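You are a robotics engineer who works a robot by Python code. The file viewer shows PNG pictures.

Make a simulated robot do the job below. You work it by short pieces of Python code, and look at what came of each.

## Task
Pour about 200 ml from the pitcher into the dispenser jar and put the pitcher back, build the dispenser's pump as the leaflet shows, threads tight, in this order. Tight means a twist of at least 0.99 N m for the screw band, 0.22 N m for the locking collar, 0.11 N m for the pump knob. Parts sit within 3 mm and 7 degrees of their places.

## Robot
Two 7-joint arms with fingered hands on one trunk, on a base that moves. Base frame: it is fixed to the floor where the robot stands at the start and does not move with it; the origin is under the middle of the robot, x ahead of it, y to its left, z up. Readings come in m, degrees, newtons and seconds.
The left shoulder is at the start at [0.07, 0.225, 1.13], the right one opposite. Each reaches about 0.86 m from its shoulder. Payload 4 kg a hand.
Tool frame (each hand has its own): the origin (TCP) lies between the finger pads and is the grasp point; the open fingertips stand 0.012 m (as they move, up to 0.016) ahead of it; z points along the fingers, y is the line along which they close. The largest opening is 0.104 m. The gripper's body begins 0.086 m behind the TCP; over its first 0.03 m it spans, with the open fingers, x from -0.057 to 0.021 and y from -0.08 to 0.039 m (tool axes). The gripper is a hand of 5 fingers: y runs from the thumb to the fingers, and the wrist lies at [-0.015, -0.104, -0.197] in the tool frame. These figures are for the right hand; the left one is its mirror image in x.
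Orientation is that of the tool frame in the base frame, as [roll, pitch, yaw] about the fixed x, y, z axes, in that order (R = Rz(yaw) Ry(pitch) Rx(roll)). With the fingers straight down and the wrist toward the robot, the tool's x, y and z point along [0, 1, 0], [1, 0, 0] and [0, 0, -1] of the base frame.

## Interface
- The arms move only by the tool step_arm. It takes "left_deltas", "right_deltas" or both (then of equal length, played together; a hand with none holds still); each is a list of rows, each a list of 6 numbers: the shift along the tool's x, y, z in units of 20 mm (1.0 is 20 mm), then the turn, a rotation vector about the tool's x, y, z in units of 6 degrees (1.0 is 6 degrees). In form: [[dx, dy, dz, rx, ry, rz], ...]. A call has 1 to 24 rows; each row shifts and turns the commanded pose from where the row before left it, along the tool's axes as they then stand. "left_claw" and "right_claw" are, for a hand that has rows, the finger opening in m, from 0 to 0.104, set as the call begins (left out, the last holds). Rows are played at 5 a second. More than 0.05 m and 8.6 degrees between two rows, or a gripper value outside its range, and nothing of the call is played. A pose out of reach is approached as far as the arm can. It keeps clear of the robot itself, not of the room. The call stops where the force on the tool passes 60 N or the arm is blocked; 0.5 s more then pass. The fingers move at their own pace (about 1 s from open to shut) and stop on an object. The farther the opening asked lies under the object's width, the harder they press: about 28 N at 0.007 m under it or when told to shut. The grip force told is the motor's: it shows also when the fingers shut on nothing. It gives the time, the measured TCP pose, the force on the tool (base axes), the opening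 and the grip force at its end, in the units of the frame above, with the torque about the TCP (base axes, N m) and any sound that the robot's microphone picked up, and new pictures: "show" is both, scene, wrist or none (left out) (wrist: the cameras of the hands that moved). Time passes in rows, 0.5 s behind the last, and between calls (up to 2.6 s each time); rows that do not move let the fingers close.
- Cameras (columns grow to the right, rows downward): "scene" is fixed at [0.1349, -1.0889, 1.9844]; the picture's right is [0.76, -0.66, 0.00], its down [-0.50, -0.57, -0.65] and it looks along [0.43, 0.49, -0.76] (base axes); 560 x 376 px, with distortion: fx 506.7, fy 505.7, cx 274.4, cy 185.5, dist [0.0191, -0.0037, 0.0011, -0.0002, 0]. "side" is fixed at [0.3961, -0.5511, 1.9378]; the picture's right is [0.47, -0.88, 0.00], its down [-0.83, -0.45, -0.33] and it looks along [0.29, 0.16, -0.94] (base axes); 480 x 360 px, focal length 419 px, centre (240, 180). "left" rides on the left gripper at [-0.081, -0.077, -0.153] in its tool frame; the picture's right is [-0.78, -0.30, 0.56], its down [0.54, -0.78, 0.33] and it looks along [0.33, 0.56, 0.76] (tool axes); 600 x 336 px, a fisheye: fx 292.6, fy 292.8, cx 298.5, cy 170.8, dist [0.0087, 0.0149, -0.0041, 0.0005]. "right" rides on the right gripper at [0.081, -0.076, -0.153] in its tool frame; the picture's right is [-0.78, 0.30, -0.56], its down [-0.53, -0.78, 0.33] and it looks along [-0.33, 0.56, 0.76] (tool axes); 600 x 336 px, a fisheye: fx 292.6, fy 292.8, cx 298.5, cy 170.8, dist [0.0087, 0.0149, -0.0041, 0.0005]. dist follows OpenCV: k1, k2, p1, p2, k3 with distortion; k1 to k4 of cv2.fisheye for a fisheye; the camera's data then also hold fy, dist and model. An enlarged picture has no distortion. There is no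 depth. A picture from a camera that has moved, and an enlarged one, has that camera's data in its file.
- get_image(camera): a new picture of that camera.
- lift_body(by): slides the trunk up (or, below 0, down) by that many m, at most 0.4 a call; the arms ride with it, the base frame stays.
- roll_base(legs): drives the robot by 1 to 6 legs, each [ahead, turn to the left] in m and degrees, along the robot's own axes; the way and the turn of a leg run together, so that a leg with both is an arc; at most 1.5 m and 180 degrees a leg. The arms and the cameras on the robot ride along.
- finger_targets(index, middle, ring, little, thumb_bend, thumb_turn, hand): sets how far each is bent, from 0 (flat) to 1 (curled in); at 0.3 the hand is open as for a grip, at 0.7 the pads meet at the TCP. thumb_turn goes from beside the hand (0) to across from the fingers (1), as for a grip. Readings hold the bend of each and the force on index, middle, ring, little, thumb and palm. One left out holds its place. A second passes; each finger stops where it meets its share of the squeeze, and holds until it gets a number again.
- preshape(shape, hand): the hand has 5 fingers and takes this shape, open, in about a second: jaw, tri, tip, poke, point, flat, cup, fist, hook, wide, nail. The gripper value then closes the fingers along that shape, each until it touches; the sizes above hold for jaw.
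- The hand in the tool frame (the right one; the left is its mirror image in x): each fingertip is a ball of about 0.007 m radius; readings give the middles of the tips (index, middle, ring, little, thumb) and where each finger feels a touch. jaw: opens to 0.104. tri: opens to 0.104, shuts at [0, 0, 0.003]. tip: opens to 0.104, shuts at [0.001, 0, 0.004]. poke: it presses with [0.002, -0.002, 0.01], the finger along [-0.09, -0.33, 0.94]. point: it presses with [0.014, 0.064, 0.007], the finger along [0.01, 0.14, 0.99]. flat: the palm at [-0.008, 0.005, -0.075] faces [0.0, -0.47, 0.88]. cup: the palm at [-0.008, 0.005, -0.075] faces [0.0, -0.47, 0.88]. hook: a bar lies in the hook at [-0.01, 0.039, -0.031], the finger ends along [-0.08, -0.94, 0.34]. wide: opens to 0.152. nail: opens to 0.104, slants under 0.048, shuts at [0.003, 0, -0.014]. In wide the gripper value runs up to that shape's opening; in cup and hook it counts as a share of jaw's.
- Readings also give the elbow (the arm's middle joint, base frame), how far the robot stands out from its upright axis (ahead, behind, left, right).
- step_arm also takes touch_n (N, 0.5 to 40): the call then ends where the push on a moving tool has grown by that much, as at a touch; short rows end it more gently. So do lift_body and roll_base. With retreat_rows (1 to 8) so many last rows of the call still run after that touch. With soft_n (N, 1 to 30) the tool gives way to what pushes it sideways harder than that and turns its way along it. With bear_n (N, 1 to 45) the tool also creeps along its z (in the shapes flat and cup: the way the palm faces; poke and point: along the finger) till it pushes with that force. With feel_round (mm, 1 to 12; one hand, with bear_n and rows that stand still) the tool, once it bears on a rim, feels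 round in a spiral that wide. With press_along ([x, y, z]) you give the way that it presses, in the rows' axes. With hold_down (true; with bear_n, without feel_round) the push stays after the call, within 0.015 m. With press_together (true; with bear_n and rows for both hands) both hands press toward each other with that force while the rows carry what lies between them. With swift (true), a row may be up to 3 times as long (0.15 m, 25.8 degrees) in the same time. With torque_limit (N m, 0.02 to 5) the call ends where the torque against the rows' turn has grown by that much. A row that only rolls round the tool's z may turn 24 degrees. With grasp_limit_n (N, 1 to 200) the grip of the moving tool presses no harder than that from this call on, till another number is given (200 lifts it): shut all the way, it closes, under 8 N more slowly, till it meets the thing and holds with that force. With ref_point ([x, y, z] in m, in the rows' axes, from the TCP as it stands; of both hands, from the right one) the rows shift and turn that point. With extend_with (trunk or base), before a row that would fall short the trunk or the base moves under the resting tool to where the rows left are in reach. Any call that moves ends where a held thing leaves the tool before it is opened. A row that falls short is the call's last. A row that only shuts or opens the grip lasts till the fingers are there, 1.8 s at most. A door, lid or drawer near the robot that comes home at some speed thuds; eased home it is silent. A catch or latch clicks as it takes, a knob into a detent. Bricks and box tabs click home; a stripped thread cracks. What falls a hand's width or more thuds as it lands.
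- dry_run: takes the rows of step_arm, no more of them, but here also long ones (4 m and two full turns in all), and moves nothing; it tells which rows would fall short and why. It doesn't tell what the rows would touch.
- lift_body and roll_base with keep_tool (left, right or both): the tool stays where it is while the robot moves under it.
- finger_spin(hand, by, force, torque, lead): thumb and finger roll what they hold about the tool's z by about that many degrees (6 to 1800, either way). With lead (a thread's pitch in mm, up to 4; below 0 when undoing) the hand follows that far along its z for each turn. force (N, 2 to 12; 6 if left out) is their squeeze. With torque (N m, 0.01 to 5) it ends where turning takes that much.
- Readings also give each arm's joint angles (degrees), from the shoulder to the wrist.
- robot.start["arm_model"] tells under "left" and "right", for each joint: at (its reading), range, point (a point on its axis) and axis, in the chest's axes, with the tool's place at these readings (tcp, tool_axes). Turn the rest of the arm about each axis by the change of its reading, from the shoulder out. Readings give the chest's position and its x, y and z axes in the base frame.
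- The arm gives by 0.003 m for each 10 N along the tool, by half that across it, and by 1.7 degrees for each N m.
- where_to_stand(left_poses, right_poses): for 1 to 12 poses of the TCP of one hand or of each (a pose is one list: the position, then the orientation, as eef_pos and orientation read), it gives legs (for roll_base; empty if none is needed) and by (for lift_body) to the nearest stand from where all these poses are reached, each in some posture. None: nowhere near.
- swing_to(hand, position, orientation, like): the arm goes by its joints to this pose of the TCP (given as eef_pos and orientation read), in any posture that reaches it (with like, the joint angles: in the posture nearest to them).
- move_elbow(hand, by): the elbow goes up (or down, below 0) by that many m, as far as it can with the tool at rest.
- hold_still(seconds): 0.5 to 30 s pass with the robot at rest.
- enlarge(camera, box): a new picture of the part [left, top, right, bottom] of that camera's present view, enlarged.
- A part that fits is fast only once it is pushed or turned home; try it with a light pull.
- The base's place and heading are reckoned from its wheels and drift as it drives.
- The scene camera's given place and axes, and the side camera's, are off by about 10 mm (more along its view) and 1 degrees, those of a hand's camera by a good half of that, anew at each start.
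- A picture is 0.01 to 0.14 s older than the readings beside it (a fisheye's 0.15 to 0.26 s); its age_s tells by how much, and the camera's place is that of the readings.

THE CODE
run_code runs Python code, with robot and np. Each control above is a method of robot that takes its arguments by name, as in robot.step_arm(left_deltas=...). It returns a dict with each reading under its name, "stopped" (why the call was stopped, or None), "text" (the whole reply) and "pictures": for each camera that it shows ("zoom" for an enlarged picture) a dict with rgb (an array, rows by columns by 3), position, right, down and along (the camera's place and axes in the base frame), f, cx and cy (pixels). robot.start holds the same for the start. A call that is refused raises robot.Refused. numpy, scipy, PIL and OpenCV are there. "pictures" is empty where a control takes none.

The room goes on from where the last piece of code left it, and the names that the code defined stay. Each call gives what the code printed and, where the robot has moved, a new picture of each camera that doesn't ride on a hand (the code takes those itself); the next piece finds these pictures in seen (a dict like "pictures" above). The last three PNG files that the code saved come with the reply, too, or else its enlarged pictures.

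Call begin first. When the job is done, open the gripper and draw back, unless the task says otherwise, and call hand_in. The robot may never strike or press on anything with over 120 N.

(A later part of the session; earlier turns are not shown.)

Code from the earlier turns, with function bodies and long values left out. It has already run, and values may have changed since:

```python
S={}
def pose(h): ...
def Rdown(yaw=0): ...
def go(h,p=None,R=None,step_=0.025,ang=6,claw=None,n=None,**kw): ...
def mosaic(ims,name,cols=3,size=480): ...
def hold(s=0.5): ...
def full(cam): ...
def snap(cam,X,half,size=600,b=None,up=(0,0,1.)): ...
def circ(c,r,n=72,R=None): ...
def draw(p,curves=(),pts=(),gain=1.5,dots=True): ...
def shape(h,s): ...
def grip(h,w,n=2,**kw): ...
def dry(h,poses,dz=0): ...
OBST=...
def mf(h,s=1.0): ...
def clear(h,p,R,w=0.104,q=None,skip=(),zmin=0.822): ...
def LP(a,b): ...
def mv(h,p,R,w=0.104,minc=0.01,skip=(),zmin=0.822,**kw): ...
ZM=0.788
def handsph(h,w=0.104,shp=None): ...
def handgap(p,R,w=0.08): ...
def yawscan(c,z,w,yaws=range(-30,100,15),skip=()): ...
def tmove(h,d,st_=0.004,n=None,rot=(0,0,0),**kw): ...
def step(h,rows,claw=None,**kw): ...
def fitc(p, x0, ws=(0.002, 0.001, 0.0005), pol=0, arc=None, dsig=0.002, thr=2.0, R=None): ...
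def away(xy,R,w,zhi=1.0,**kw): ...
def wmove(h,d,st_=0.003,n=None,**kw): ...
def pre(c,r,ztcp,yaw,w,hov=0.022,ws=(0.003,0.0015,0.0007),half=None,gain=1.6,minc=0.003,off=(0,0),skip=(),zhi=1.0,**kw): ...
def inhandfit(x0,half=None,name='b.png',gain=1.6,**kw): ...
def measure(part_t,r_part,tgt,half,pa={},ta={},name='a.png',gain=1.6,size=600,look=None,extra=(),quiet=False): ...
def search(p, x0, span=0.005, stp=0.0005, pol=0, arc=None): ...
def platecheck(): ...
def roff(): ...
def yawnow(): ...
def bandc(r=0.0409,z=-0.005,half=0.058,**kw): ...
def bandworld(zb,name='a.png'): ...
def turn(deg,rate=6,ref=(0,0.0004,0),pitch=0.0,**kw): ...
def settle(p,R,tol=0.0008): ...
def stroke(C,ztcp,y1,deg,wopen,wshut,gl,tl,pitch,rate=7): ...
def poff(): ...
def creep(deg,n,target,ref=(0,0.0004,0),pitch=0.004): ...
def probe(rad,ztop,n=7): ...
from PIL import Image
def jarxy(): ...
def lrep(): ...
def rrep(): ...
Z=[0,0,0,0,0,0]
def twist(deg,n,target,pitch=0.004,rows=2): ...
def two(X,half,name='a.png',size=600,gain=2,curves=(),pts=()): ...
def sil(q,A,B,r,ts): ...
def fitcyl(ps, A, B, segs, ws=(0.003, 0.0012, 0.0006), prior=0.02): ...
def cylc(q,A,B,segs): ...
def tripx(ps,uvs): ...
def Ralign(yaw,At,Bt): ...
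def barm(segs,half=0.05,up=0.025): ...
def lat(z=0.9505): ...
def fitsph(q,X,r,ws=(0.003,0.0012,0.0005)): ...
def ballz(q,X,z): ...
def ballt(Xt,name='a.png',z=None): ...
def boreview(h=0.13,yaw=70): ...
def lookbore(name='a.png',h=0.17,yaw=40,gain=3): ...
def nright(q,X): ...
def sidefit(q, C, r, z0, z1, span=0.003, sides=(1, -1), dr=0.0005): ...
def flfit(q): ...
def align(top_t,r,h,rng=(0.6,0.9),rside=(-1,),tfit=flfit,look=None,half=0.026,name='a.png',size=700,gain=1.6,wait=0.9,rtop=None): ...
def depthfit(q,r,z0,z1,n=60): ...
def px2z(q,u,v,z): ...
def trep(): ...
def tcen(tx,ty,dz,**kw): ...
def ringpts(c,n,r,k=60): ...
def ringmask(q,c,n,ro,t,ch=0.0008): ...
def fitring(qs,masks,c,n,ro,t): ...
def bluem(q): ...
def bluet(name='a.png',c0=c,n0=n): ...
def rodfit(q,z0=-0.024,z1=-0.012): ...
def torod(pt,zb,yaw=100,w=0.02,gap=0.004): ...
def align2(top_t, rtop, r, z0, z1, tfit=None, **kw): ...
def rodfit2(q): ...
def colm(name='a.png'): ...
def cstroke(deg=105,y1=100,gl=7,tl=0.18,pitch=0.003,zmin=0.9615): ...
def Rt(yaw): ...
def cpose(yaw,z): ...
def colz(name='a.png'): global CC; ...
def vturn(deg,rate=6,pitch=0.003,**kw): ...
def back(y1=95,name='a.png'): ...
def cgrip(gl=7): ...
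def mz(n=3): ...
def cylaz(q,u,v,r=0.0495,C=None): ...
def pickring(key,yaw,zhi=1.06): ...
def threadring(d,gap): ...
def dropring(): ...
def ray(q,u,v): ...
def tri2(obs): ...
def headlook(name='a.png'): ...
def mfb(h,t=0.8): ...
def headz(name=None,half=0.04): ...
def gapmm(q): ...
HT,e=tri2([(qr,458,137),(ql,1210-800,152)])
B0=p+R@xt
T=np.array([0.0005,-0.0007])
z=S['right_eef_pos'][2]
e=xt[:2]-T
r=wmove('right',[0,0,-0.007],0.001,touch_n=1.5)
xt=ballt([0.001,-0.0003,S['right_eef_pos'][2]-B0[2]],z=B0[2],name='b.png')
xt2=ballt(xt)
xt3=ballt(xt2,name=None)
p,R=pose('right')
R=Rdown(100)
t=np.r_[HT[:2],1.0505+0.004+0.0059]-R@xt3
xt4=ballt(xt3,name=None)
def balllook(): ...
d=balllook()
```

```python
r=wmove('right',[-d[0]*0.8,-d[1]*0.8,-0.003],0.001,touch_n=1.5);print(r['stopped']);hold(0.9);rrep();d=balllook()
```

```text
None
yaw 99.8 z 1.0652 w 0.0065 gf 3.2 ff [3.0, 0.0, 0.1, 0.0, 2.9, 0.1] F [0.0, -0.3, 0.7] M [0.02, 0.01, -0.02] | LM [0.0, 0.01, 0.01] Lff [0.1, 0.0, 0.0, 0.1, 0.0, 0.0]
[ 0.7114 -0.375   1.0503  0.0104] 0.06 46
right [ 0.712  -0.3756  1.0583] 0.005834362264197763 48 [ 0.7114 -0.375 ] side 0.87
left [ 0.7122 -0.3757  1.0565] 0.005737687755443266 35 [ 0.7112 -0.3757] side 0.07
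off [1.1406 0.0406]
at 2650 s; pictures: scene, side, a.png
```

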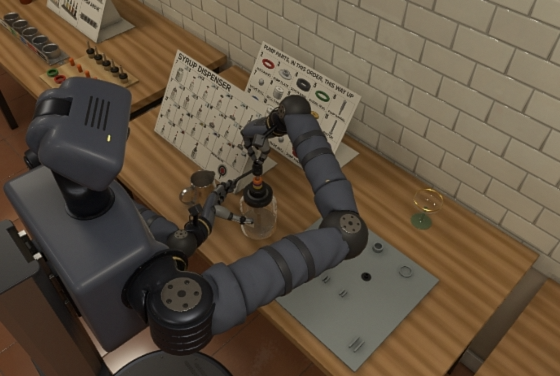

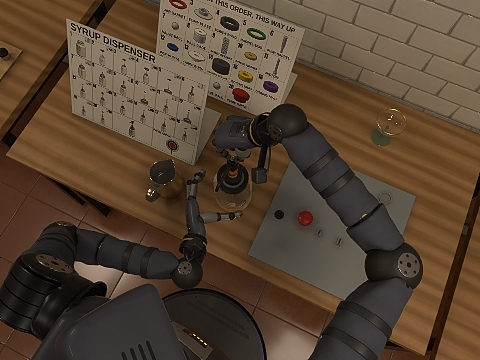

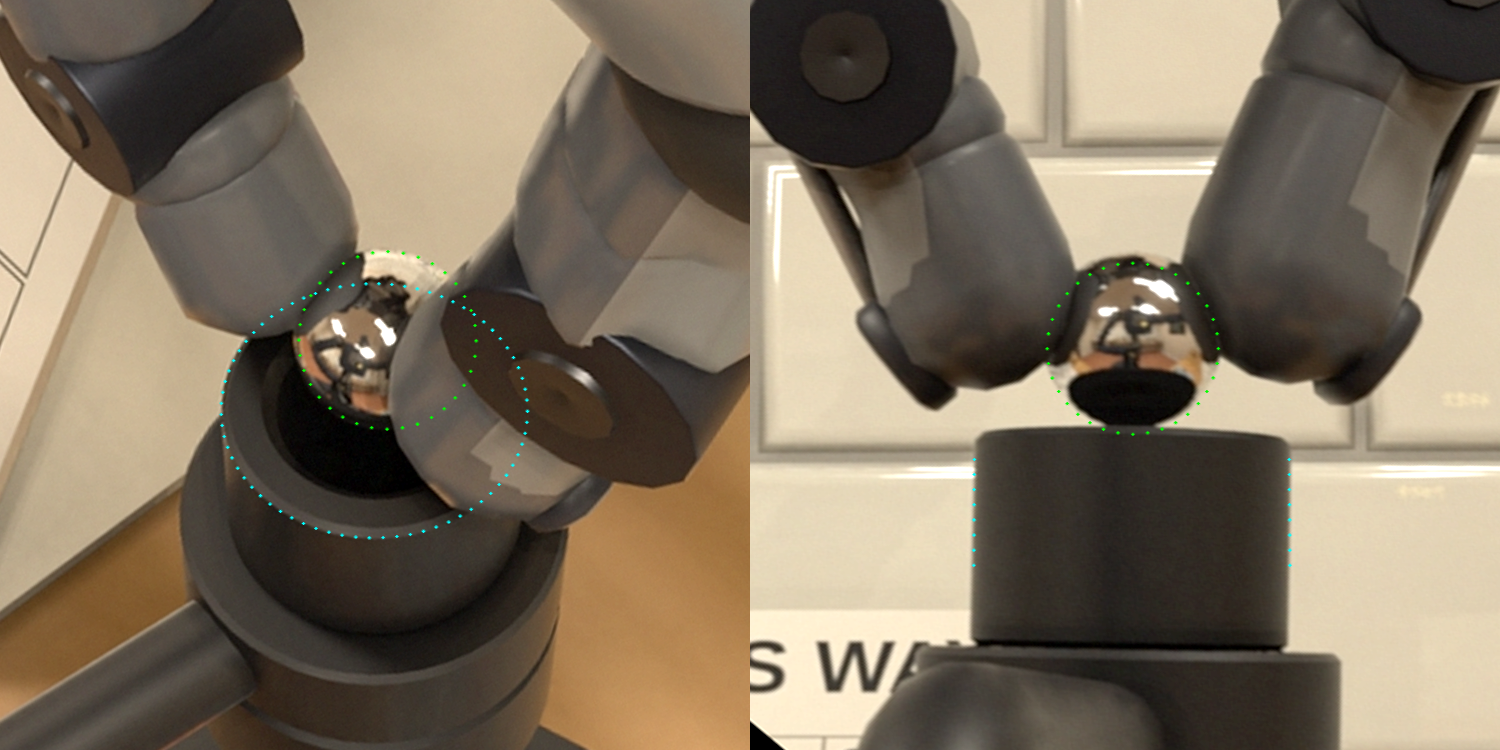

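```python
r=wmove('right',[-0.0005,0,-0.0015],0.001,touch_n=1.5);print(r['stopped']);hold(0.5)
r=grip('right',0.02,4);print([l for l in r['text'].split('\n') if 'hear' in l.lower()]);hold(0.5);wmove('right',[0,0,0.02],0.004,touch_n=2);hold(0.9)
two(HT-[0,0,0.004],0.025,'a.png',size=700,gain=2.0)
```

```text
None
[]
at 2656 s; pictures: scene, side, a.png
```

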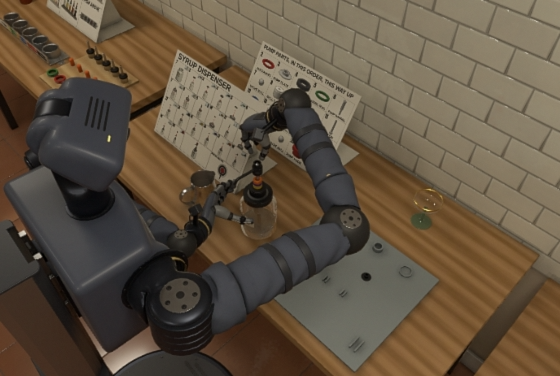

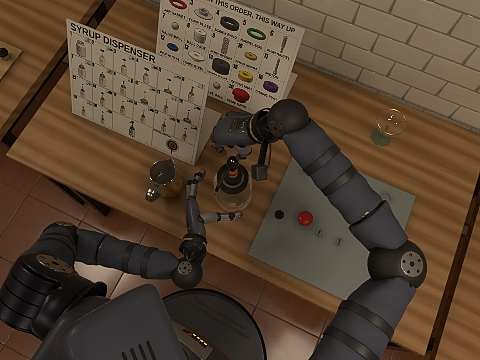

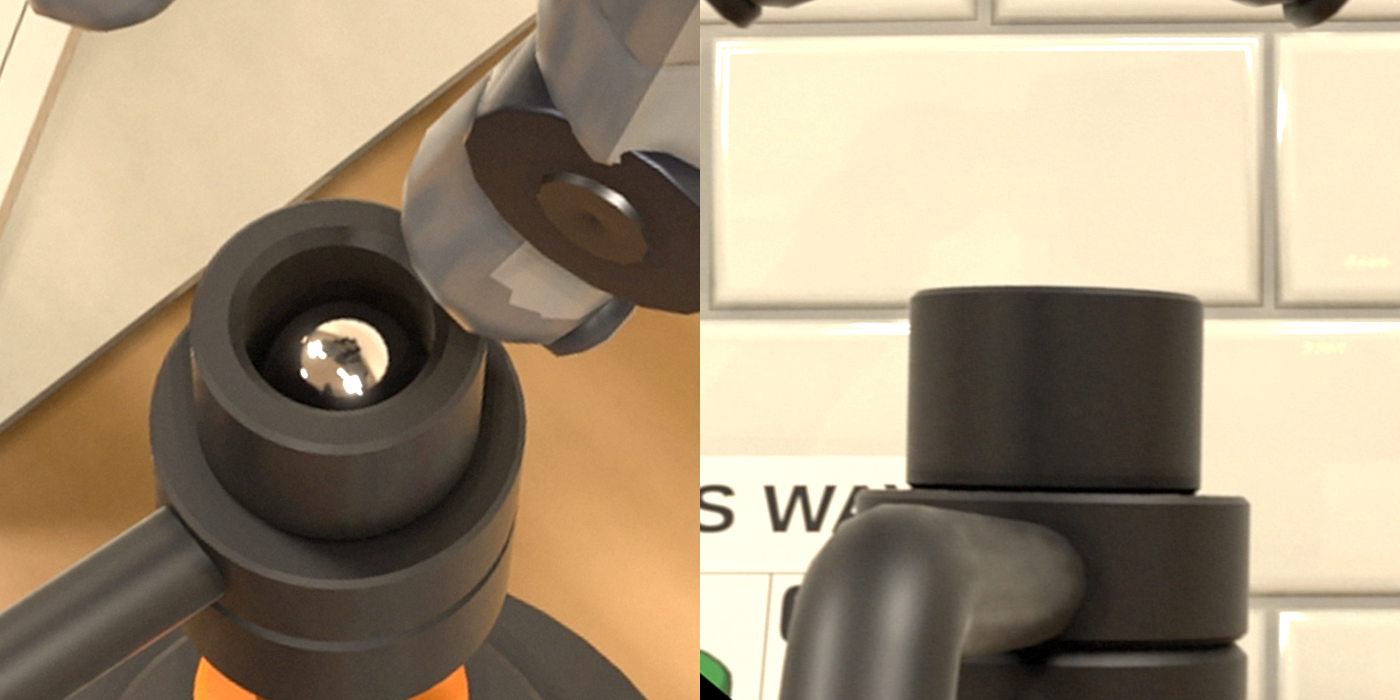

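```python
OBST.pop('ballB',None);K0=np.array([0.7415,-0.586,0.815])
p,R=pose('right');go('right',[p[0],p[1],1.10],R,0.008)
away(K0[:2],Rdown(80),0.03,zhi=1.10);shape('right','tri');grip('right',0.062,4)
print(dry('right',[(np.r_[K0[:2],0.80],Rdown(80))])[:80]);yawscan(K0,0.81,0.062,range(0,101,20),skip=('knob',))
mv('right',np.r_[K0[:2]+[0.02,0.02],0.86],Rdown(80),0.062,0.008,zmin=0.7,step_=0.016);hold(1)
qa=snap('right',K0-[0,0,0.01],0.04,700)
mv('right',np.r_[K0[:2]+[0.02,-0.02],0.86],Rdown(0),0.062,0.008,zmin=0.7,step_=0.016);hold(1)
qb=snap('right',K0-[0,0,0.01],0.04,700);qc=snap('scene',K0-[0,0,0.01],0.04,700)
cv=[circ(K0,0.021)];mosaic([draw(qa,cv,gain=1.6),draw(qb,cv,gain=1.6)],'a.png',2,700);Image.fromarray(draw(qc,cv,gain=1.8)).save('b.png')
ql=snap('left',np.array([0.99,-0.30,0.87]),0.07,700)
if ql is not None: Image.fromarray(draw(ql,[],gain=1.2)).save('c.png')
```

```text
every row is in reach
right fingertips at the last pose, as now bent (base frame
[(0, 0.031, 'rail2'), (20, 0.02, 'rail2'), (40, 0.009, 'rail2'), (60, 0.004, 'rail2'), (80, 0.004, 'rail2'), (100, 0.005, 'rail2')]
at 2671 s; pictures: scene, side, a.png, b.png, c.png
```

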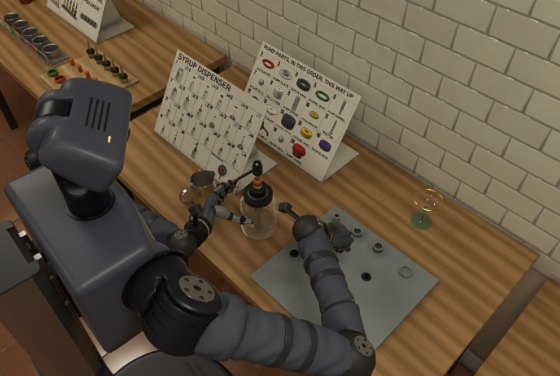

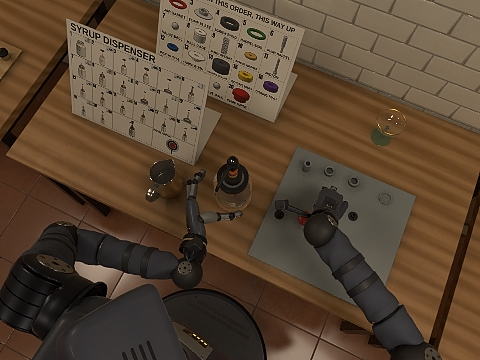

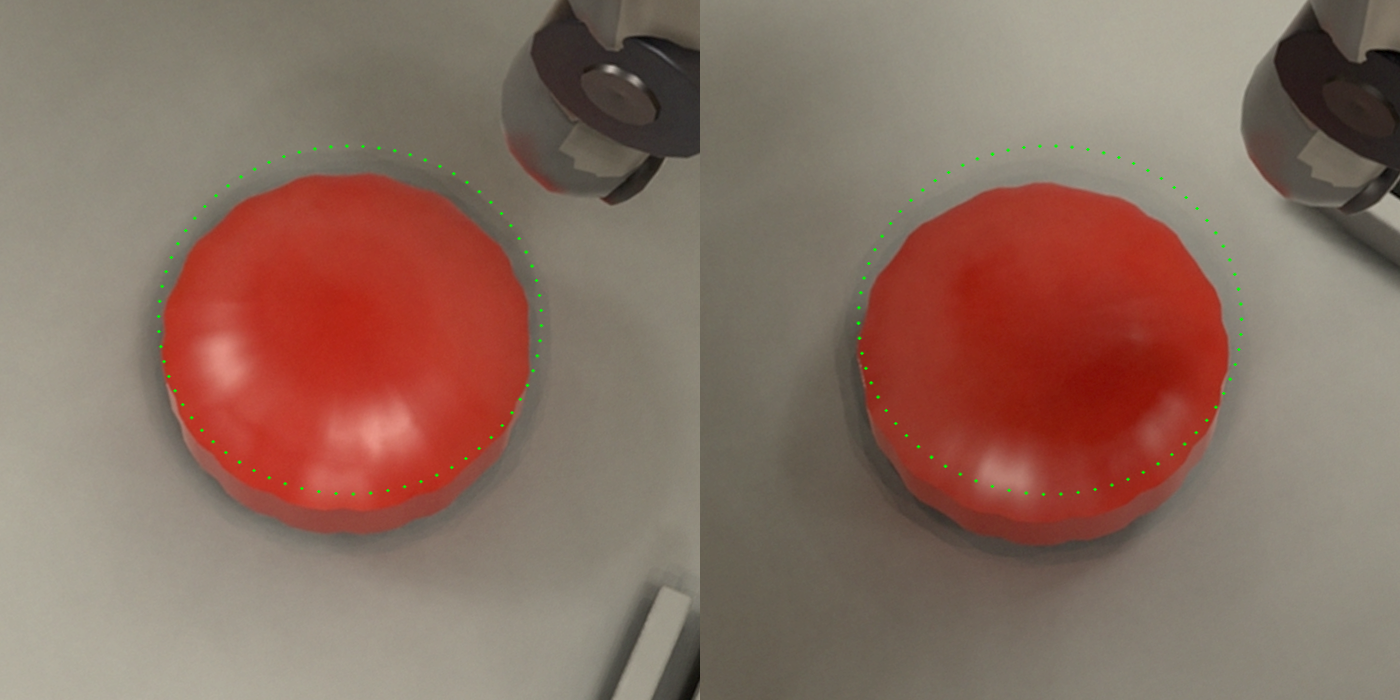

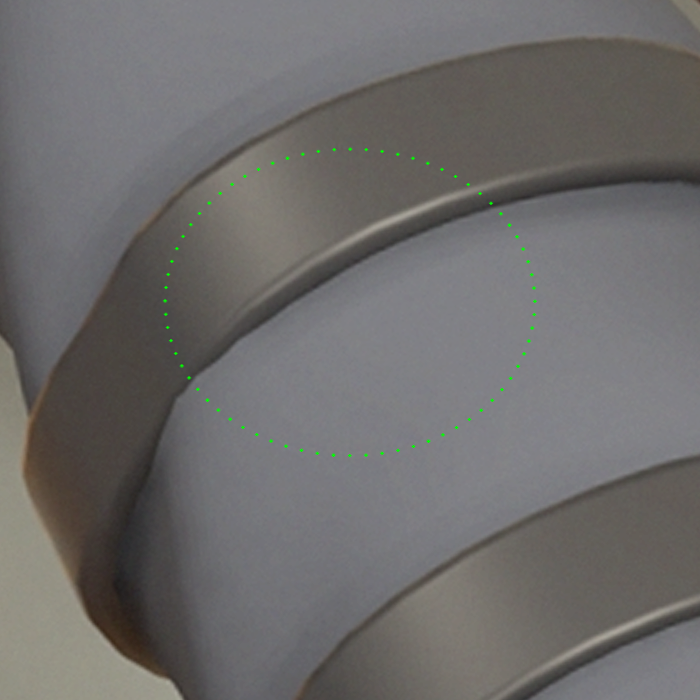

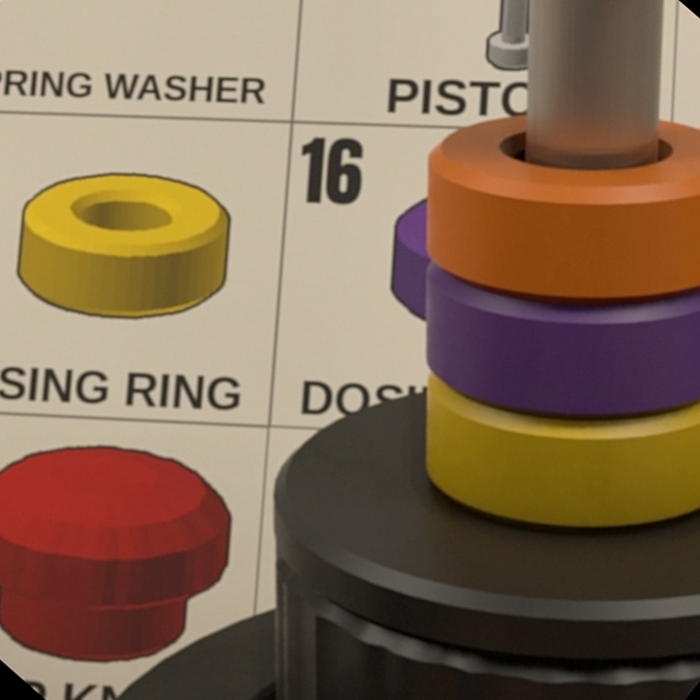

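```python
K,e=tri2([(qa,346,343),(qb,343,352)]);print(K,e)
for q in (qa,qb):
    x,e,n=fitc(q,np.r_[K,0.0206],ws=(0.002,0.001),dsig=0.001);print(x,e,n, np.degrees(np.arcsin(-q['along'][2])))
mv('right',np.r_[K0[:2]+[0.0,-0.0],0.86],Rdown(60),0.062,0.008,zmin=0.7,step_=0.016);hold(1)
ql=snap('left',K-[0,0,0.005],0.035,700);qc=snap('scene',K-[0,0,0.005],0.035,700)
cv=[circ(K,0.0206),circ(K-[0,0,0.007],0.0206),circ(np.r_[K[:2],ZM],0.0145)]
mosaic([draw(q,cv,gain=1.8) for q in (ql,qc) if q is not None],'a.png',2,700)
```

```text
[ 0.7419 -0.5853  0.8051] [0.08, 0.08]
[ 0.7418 -0.5854  0.8076  0.0206] 0.22 57 66.28779170952755
[ 0.7419 -0.5854  0.8066  0.0206] 0.19 47 66.34974444271813
at 2674 s; pictures: scene, side, a.png
```

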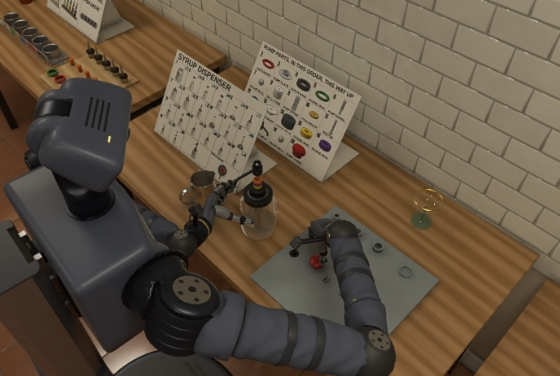

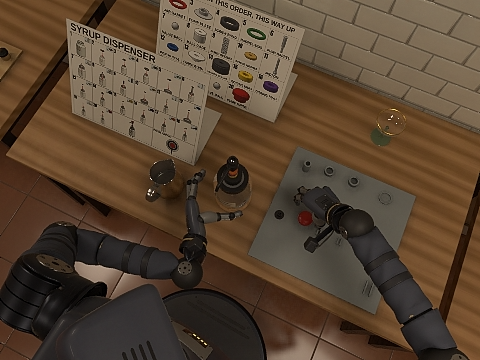

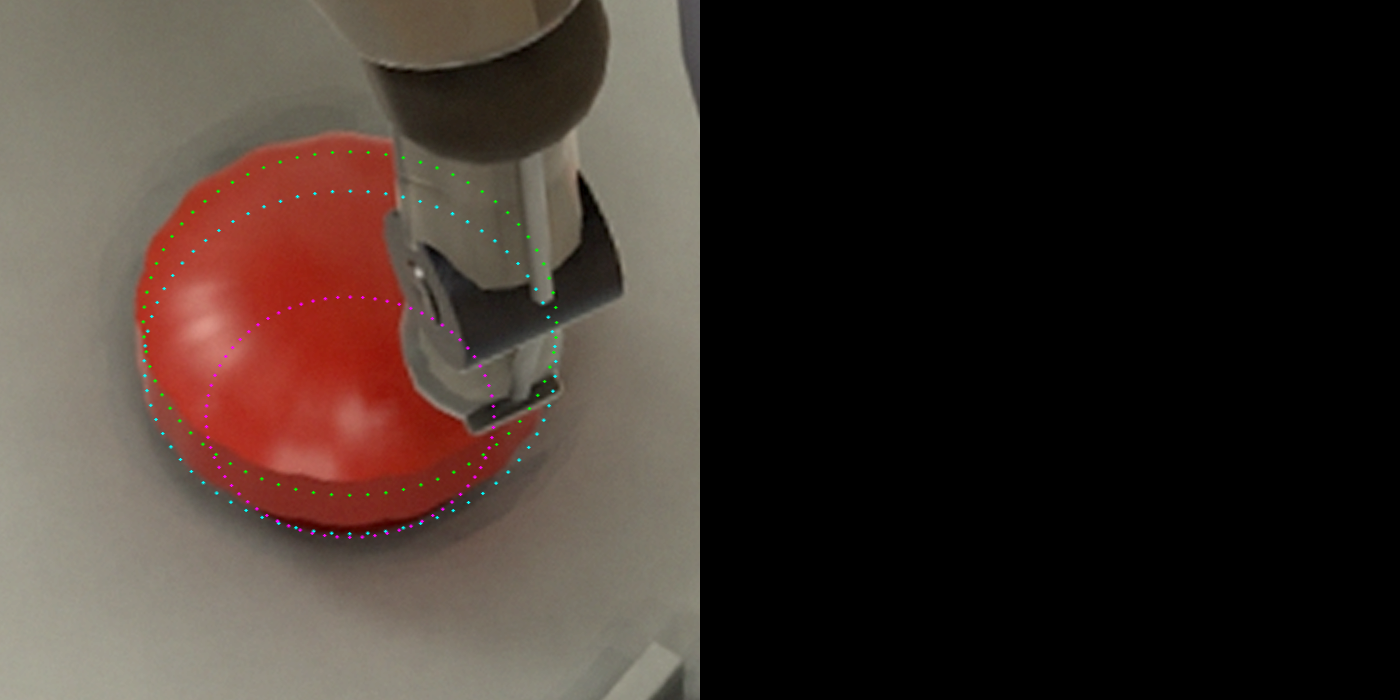

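```python
K=np.array([0.7419,-0.5853,0.8065]);T=np.array([-0.001,-0.0005]);R=Rdown(10);t=np.r_[K[:2],0.8068]-R@np.r_[T,0]
grip('right',0.058,3)
print(dry('right',[(t+[0,0,0.03],R),(t-[0,0,0.005],R)])[:60],clear('right',t,R,0.058,zmin=0.7,skip=('knob',)))
mv('right',t+[0,0,0.025],R,0.058,0.003,zmin=0.7,step_=0.01,ang=5,skip=('knob',));hold(0.5)
def kfit(x0,name=None,dsig=0.0001):
    hold(0.5);z=S['right_eef_pos'][2];return inhandfit([*x0[:2],z-K[2],0.0208],name=name,dsig=dsig,ws=(0.003,0.0012),half=0.036,gain=1.5)
x=kfit(T);tmove('right',np.r_[x[:2]-T,x[2]-0.0003],0.004,touch_n=2);print(S['stopped']);x=kfit(T,'a.png');rrep();print(S['right_fingertips'])
```

```text
every row is in reach
right fingertips at the last pose, as  (0.025, 'rail2')
in hand [-0.002  -0.0017  0.025   0.0208] 0.19 59
None
in hand [-0.001  -0.0002 -0.0002  0.0208] 0.11 83
yaw 10.3 z 0.8066 w 0.0577 gf 0.1 ff [0.1, 0.1, 0.0, 0.1, 0.0, 0.0] F [-0.2, -0.2, 0.4] M [-0.02, -0.02, -0.02] | LM [0.02, 0.01, 0.0] Lff [0.0, 0.0, 0.0, 0.0, 0.0, 0.0]
[[0.0081, 0.0364, 0.0041], [-0.0095, 0.036, 0.0036], [-0.0249, -0.0073, -0.0546], [-0.0367, -0.0076, -0.0615], [0.0007, -0.0366, 0.0027]]
at 2682 s; pictures: scene, side, a.png
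```

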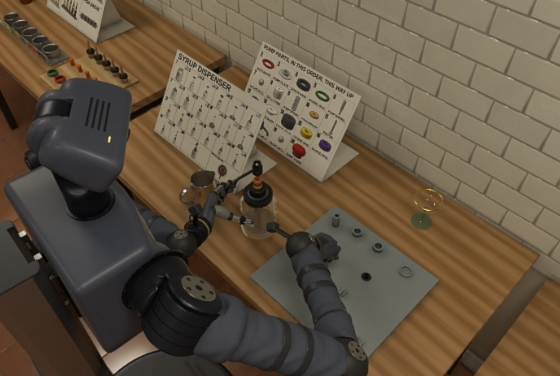

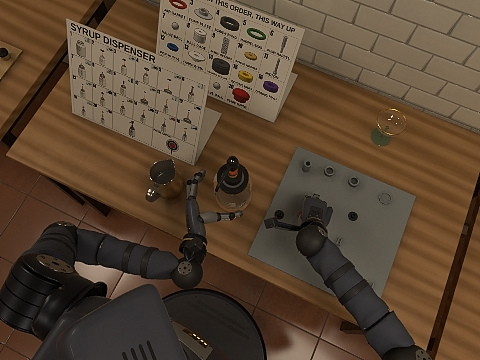

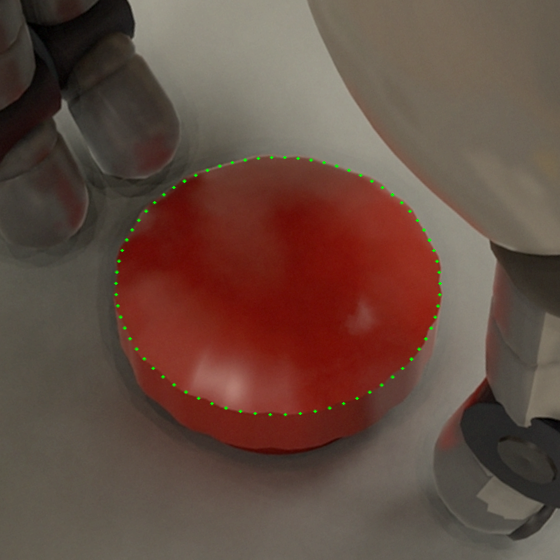

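```python
grip('right',0.0,6,grasp_limit_n=7);hold(0.6);rrep();print(S.get('right_touch'),S['right_fingertips'])
x=inhandfit(x,name='b.png',dsig=0.0002,ws=(0.002,0.001),half=0.036,gain=1.5)
wmove('right',[0,0,0.010],0.003);hold(1.5);rrep();print(S.get('right_touch'))
x=inhandfit(x,name='a.png',dsig=0.0002,ws=(0.002,0.001),half=0.036,gain=1.5)
```

```text
yaw 10.3 z 0.8066 w 0.0357 gf 6.4 ff [2.8, 3.1, 0.1, 0.0, 6.0, 0.0] F [0.9, 0.3, 0.7] M [0.02, -0.01, 0.02] | LM [-0.01, -0.01, -0.02] Lff [0.0, 0.1, 0.0, 0.1, 0.0, 0.1]
[[0.0065, 0.0194, 0.0048], [-0.0065, 0.0185, 0.0042], None, None, [0.0006, -0.0215, 0.0027]] [[0.0089, 0.0225, 0.0037], [-0.0084, 0.0238, 0.0042], [-0.025, -0.0044, -0.0663], [-0.0372, -0.0044, -0.0705], [0.0001, -0.0268, 0.0025]]
in hand [-0.0012 -0.0003 -0.0001  0.0208] 0.14 66
yaw 10.4 z 0.8154 w 0.0354 gf 7.1 ff [2.7, 3.7, 0.1, 0.0, 6.2, 0.1] F [-0.5, -0.5, -1.7] M [-0.02, 0.01, -0.04] | LM [0.02, 0.0, -0.02] Lff [0.0, 0.0, 0.1, 0.1, 0.0, 0.0]
[[0.0066, 0.0191, 0.0039], [-0.0072, 0.019, 0.0031], None, None, [0.0001, -0.0211, 0.0031]]
in hand [-0.0011 -0.0003 -0.0001  0.0208] 0.15 72
at 2690 s; pictures: scene, side, b.png, a.png
```

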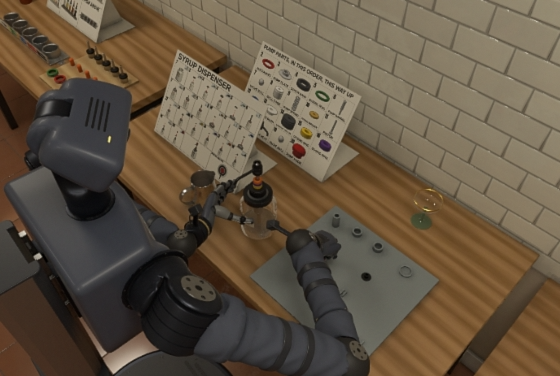

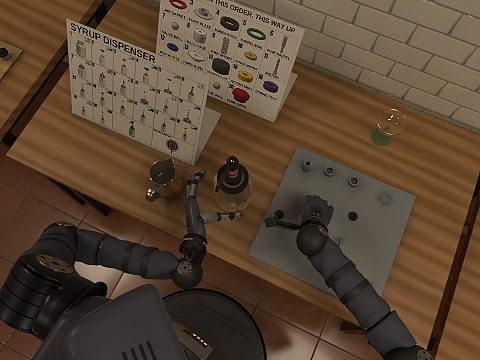

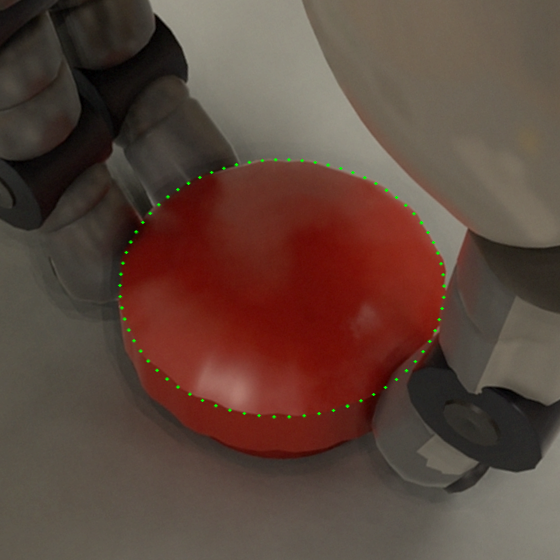

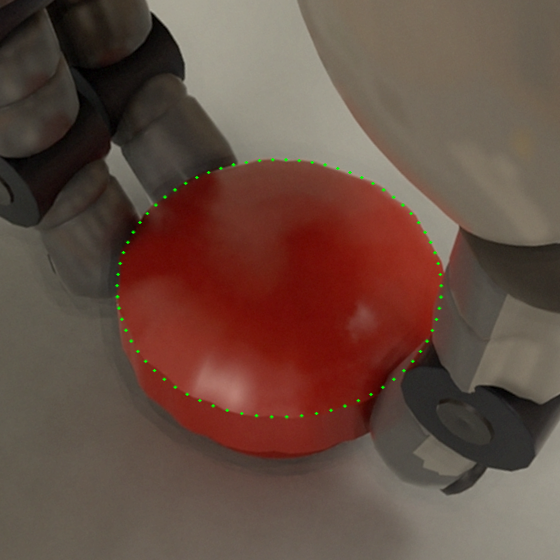

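```python
OBST.pop('knob',None);pt=x[:3].copy()
p,R=pose('right');go('right',[p[0],p[1],1.11],R,0.014)
R=Rdown(100);xy=HT[:2]-(R@np.r_[pt[:2],0])[:2]
print(dry('right',[(np.r_[xy,1.11],R),(np.r_[xy,1.05],R),(np.r_[xy,1.05],Rdown(50)),(np.r_[xy,1.05],Rdown(0))])[:100])
mv('right',np.r_[xy,1.11],R,0.04,0.012,step_=0.014,ang=4);go('right',np.r_[xy,1.098],R,0.005);hold(1);rrep()
two(np.r_[HT[:2],1.07],0.045,'a.png',size=750,gain=1.6)
```

```text
every row is in reach
right fingertips at the last pose, as now bent (base frame): [[0.734, -0.367, 
yaw 99.8 z 1.0975 w 0.0347 gf 6.6 ff [2.8, 3.2, 0.0, 0.0, 6.1, 0.1] F [1.1, -0.4, -0.3] M [-0.01, 0.01, -0.03] | LM [0.0, 0.01, -0.01] Lff [0.0, 0.1, 0.0, 0.1, 0.0, 0.0]
at 2702 s; pictures: scene, side, a.png
```

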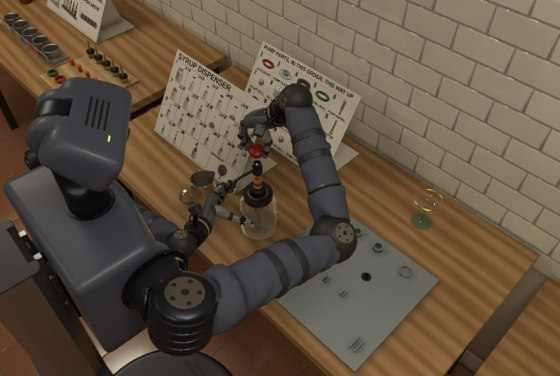

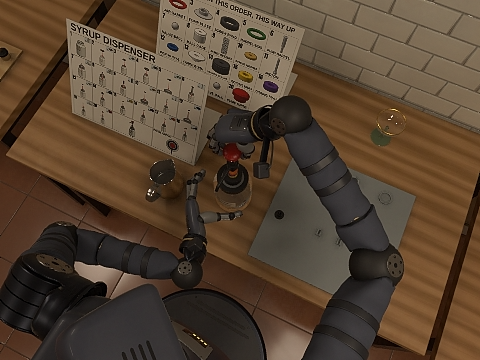

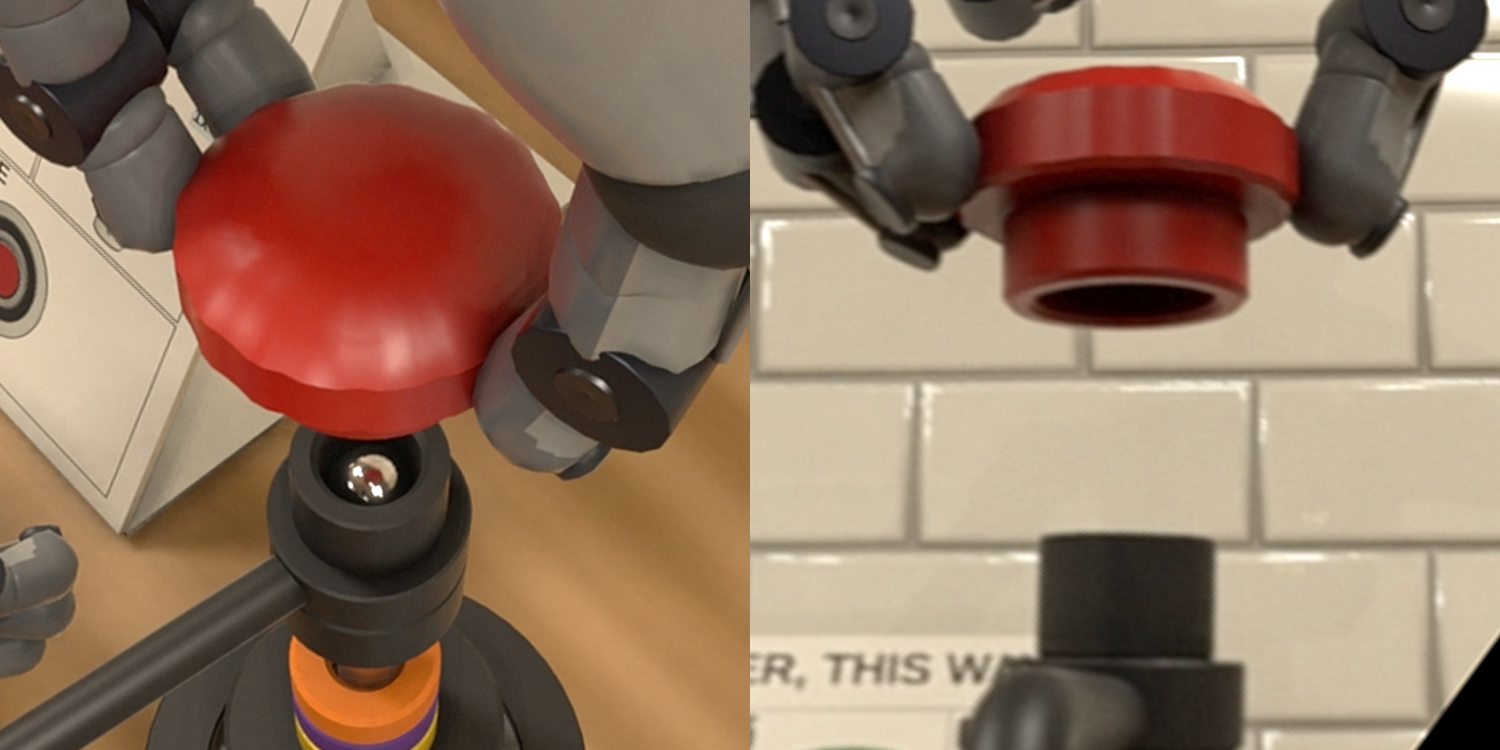

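```python
def RLeft(az,pitch):
    a,b=np.radians([az,pitch]);z=np.array([np.cos(a)*np.cos(b),np.sin(a)*np.cos(b),-np.sin(b)]);y=np.array([-np.sin(a),np.cos(a),0]);return np.c_[np.cross(y,z),y,z]
for az,pitch in ((-6,0),(-12,0),(-12,8),(-18,5)):
    Rn=RLeft(az,pitch);P=np.r_[HT[:2]+0.055*np.array([np.cos(np.radians(176)),np.sin(np.radians(176))]),1.032]-Rn@[0,0,0.004]
    pl,Rl=pose('left');print(az,pitch,P,dry('left',[([0.585,-0.366,0.93],Rl),([0.585,-0.366,1.032],Rn),(P,Rn)])[:200].split('\n')[0])
    b=handsph('left',0.02);B=b[:,:3]@Rn.T+P;a=handsph('right',0.058);g=[]
    for yaw in range(-10,106,15):
        A=a[:,:3]@Rdown(yaw).T+np.r_[HT[:2],1.057];g.append(round((np.linalg.norm(A[:,None]-B[None],axis=2)-a[:,3][:,None]-b[:,3][None]).min(),3))
    print(g)
```

```text
-6 0 [ 0.6523 -0.371   1.032 ] every row is in reach
[np.float64(0.012), np.float64(0.016), np.float64(0.016), np.float64(0.02), np.float64(0.027), np.float64(0.035), np.float64(0.04), np.float64(0.031)]
-12 0 [ 0.6524 -0.3706  1.032 ] every row is in reach
[np.float64(0.011), np.float64(0.017), np.float64(0.017), np.float64(0.021), np.float64(0.028), np.float64(0.037), np.float64(0.039), np.float64(0.03)]
-12 8 [ 0.6524 -0.3706  1.0326] left hand would fall short: row 2, 3 (row 2: the arm would meet the robot's body; short by 0.036 m and 4.0 degrees; another posture of the arm reaches the last pose; with extend_with the robot looks f
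[np.float64(0.01), np.float64(0.016), np.float64(0.017), np.float64(0.021), np.float64(0.028), np.float64(0.036), np.float64(0.038), np.float64(0.029)]
-18 5 [ 0.6525 -0.3702  1.0323] left hand would fall short: row 2, 3 (row 2: the arm would meet the robot's body; short by 0.028 m and 3.0 degrees; another posture of the arm reaches the last pose; with extend_with the robot looks f
[np.float64(0.009), np.float64(0.015), np.float64(0.018), np.float64(0.023), np.float64(0.03), np.float64(0.038), np.float64(0.037), np.float64(0.028)]
at 2702 s; pictures: scene, side
```

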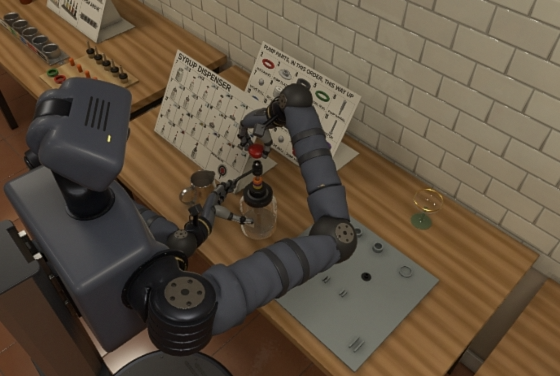

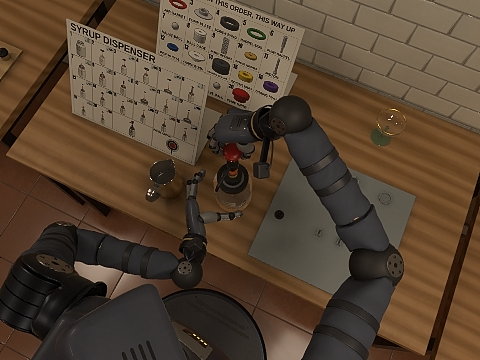

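```python
pl,Rl=pose('left');r=go('left',[0.605,-0.368,0.93],Rl,0.01,touch_n=3);print(r['stopped'])
shape('left','tip');grip('left',0.036,4,grasp_limit_n=6)
Rn=RLeft(-8,0)
print(dry('left',[([0.605,-0.368,0.97],Rn),([0.605,-0.368,1.032],Rn),([0.655,-0.372,1.032],Rn)])[:120])
r=go('left',[0.605,-0.368,0.97],Rn,0.008,ang=3,touch_n=3);print(r['stopped'],S['left_eef_pos'])
r=go('left',[0.605,-0.368,1.032],Rn,0.008,touch_n=3);print(r['stopped'],S['left_eef_pos'],S['left_fingertips'],S['right_eef_pos'],S['chest position']);hold(1)
X=np.array([0.65,-0.373,1.032]);pl,Rl=pose('left');tips=pl+np.array(S['left_fingertips'])@Rl.T
qr=snap('right',X,0.06,700);ql=snap('left',X,0.06,700);qc=snap('scene',X,0.06,700)
mosaic([draw(q,[],tips,gain=1.6) for q in (qr,ql)],'a.png',2,700);Image.fromarray(draw(qc,[],tips,gain=1.8)).save('b.png')
```

```text
None
every row is in reach
left fingertips at the last pose, as now bent (base frame): [[0.663, -0.348, 1.031], [0.608, -0.36
None [0.6047, -0.3683, 0.9699]
None [0.6055, -0.3687, 1.0317] [[-0.0005, 0.0248, 0.0032], [0.009, -0.0045, -0.0473], [0.025, -0.0067, -0.0556], [0.0364, -0.0077, -0.0611], [-0.0005, -0.0255, 0.0032]] [0.7104, -0.3747, 1.0975] [0.2204, -0.4759, 1.2363]
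at 2714 s; pictures: scene, side, a.png, b.png
```

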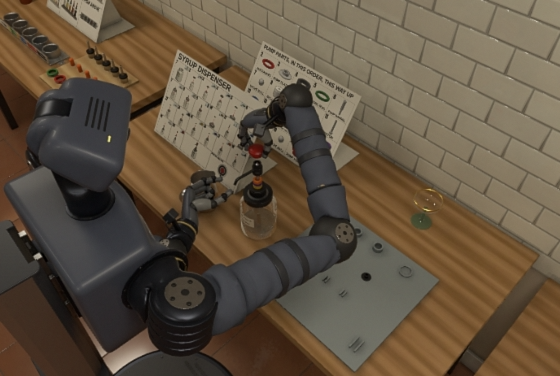

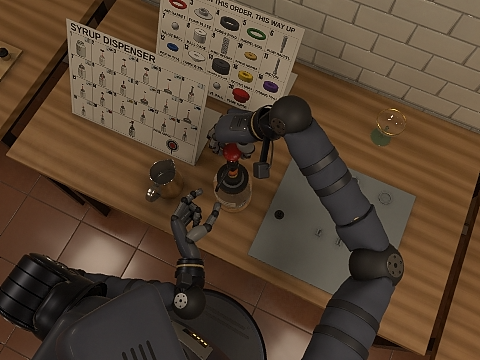

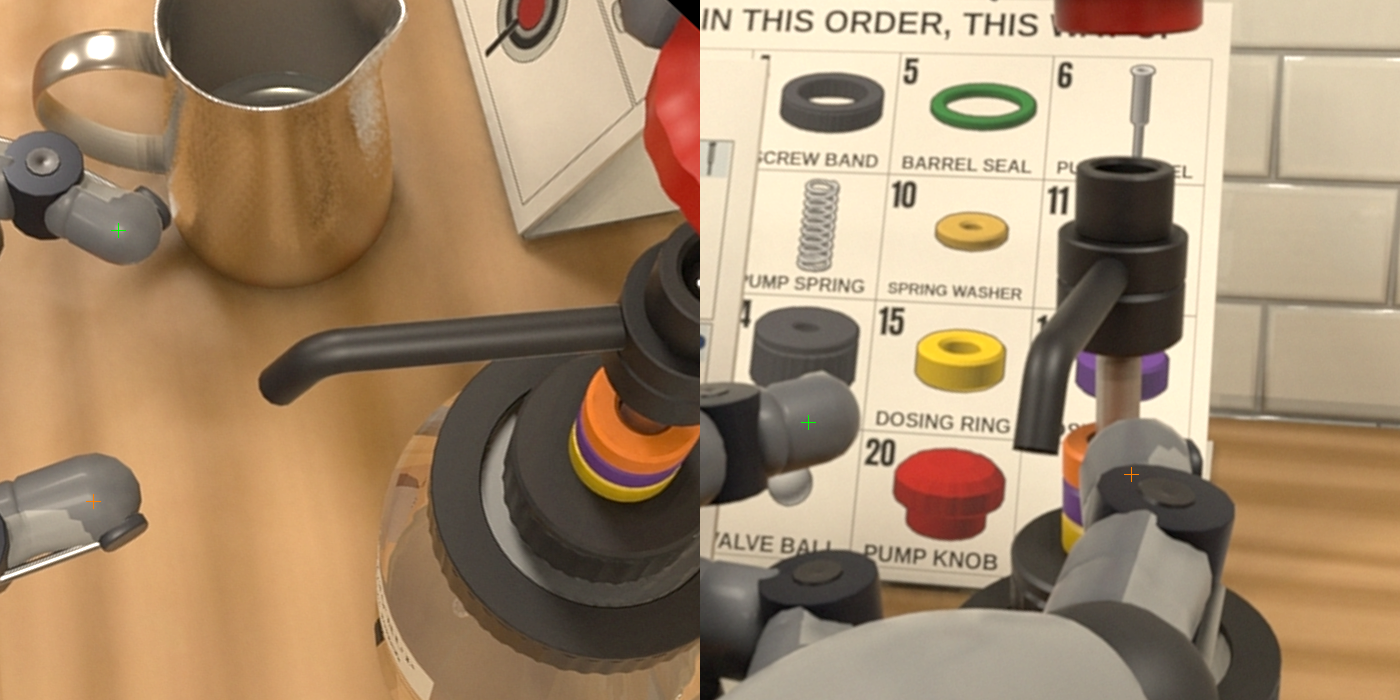

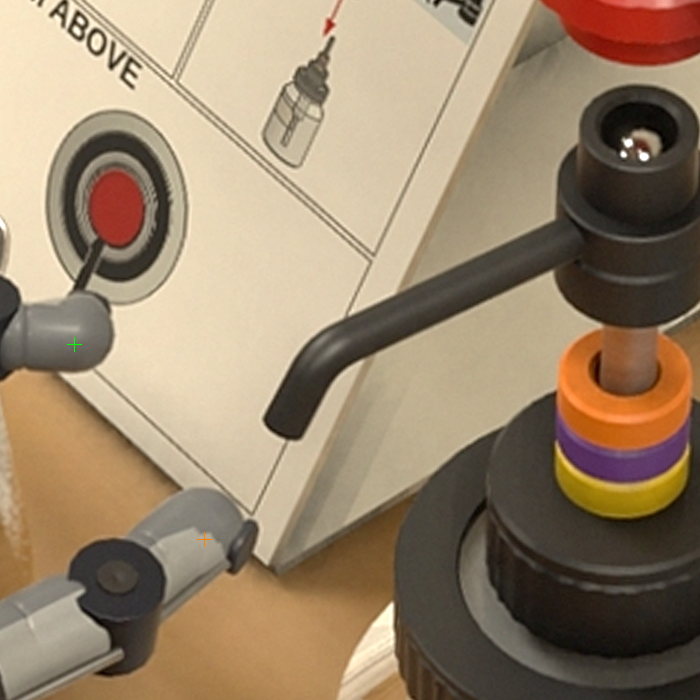

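```python
tip,e=tri2([(qr,278,388),(ql,340,447)]);print(tip,e,np.degrees(np.arctan2(*(tip-HT)[[1,0]]))%360)
print('head top by left',px2z(ql,426,168,1.0505))
a=np.radians(178.3);P=np.r_[HT[:2]+0.055*np.array([np.cos(a),np.sin(a)]),1.032]-Rn@[0,-0.0004,0.0035]
r=go('left',P,Rn,0.005,touch_n=1.5);print(r['stopped'],S['left_eef_pos']);grip('left',0.022,3);hold(0.8)
def spoutlook(name='a.png',X=np.array([0.66,-0.373,1.032]),half=0.04):
    pl,Rl=pose('left');tips=pl+np.array(S['left_fingertips'])@Rl.T
    ps=[snap(c,X,half,600) for c in ('right','left','scene')];mosaic([draw(q,[],tips,gain=1.7) for q in ps],name,3,600);globals()['LAST']=ps
spoutlook()
```

```text
[ 0.6371 -0.3739  1.0198] [0.39, 0.39] 178.9471291492457
head top by left [ 0.711  -0.3758  1.0505]
None [0.6531, -0.3718, 1.032]
at 2718 s; pictures: scene, side, a.png
```

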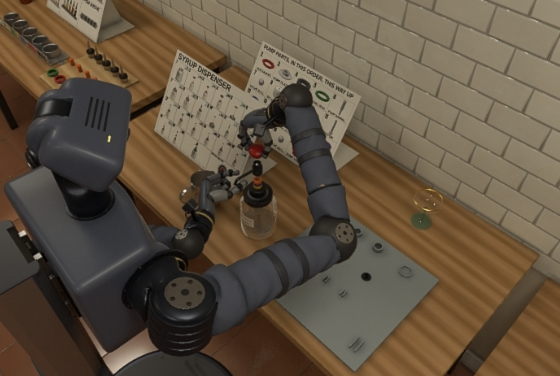

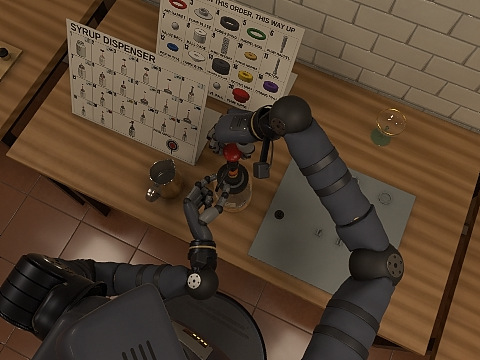

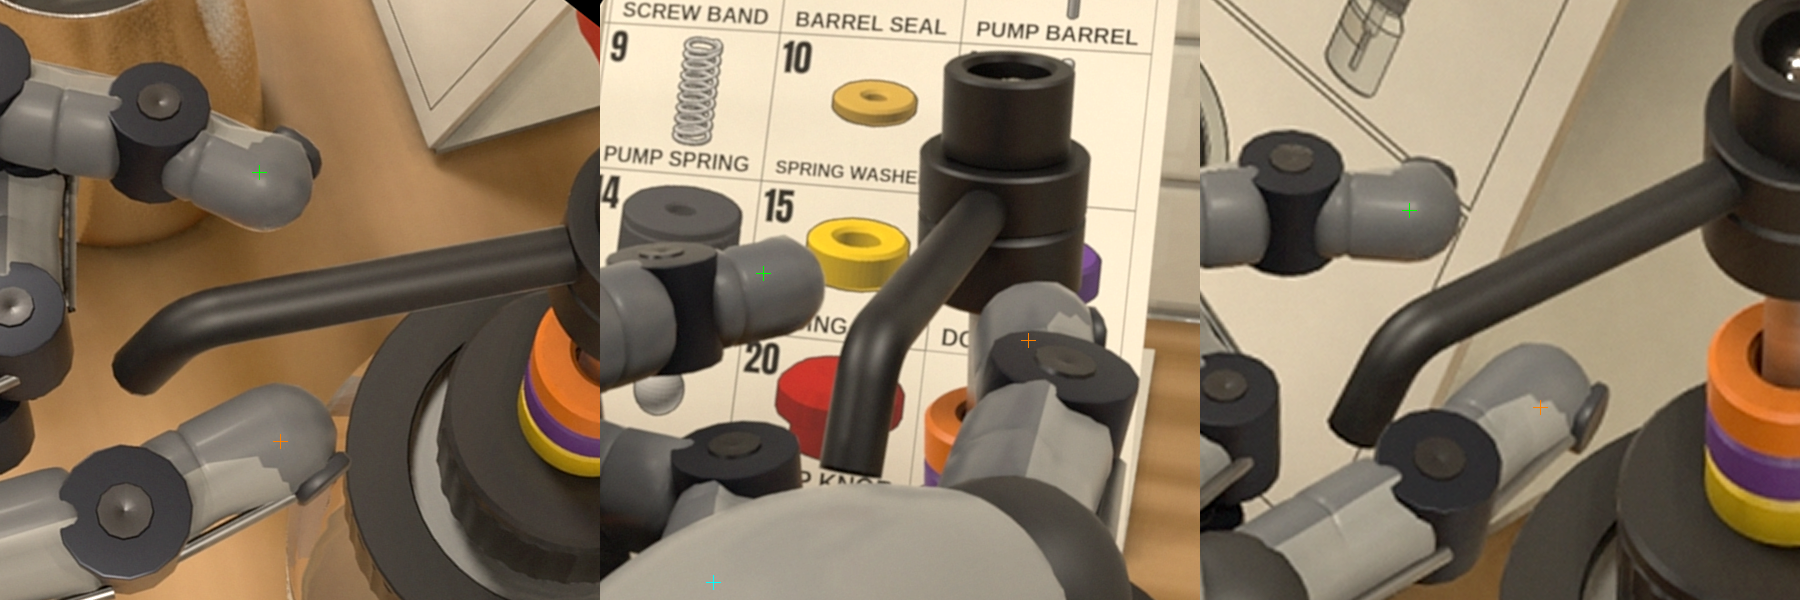

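```python
fl0=np.array(mf('left',1.0))
pl,Rl=pose('left');a=np.radians(175.3);P=np.r_[HT[:2]+0.055*np.array([np.cos(a),np.sin(a)]),1.0322]-Rn@[0,-0.0004,0.0035];print(pl,P)
go('left',P,Rn,0.002,touch_n=1.5);hold(0.5)
grip('left',0.0,6,grasp_limit_n=5);hold(0.8)
print(S['left_eef_pos'],S['left_gripper_width'],S['left_finger forces'],S.get('left_touch'),S['left_fingertips'],np.array(mf('left',1.0))-fl0)
spoutlook()
```

```text
[ 0.6528 -0.3718  1.0322] [ 0.653  -0.3699  1.0322]
[0.6527, -0.3682, 1.0296] 0.0007 [5.8, 0.0, 0.0, 0.0, 5.7, 0.0] [[-0.0008, 0.0023, 0.005], None, None, None, [-0.001, -0.006, 0.0035]] [[-0.0024, 0.0069, 0.0045], [0.0092, -0.0034, -0.0571], [0.0255, -0.0063, -0.0632], [0.0361, -0.0063, -0.0693], [-0.0007, -0.0114, 0.0037]] [-0.14  0.28 -0.25]
at 2724 s; pictures: scene, side, a.png
```

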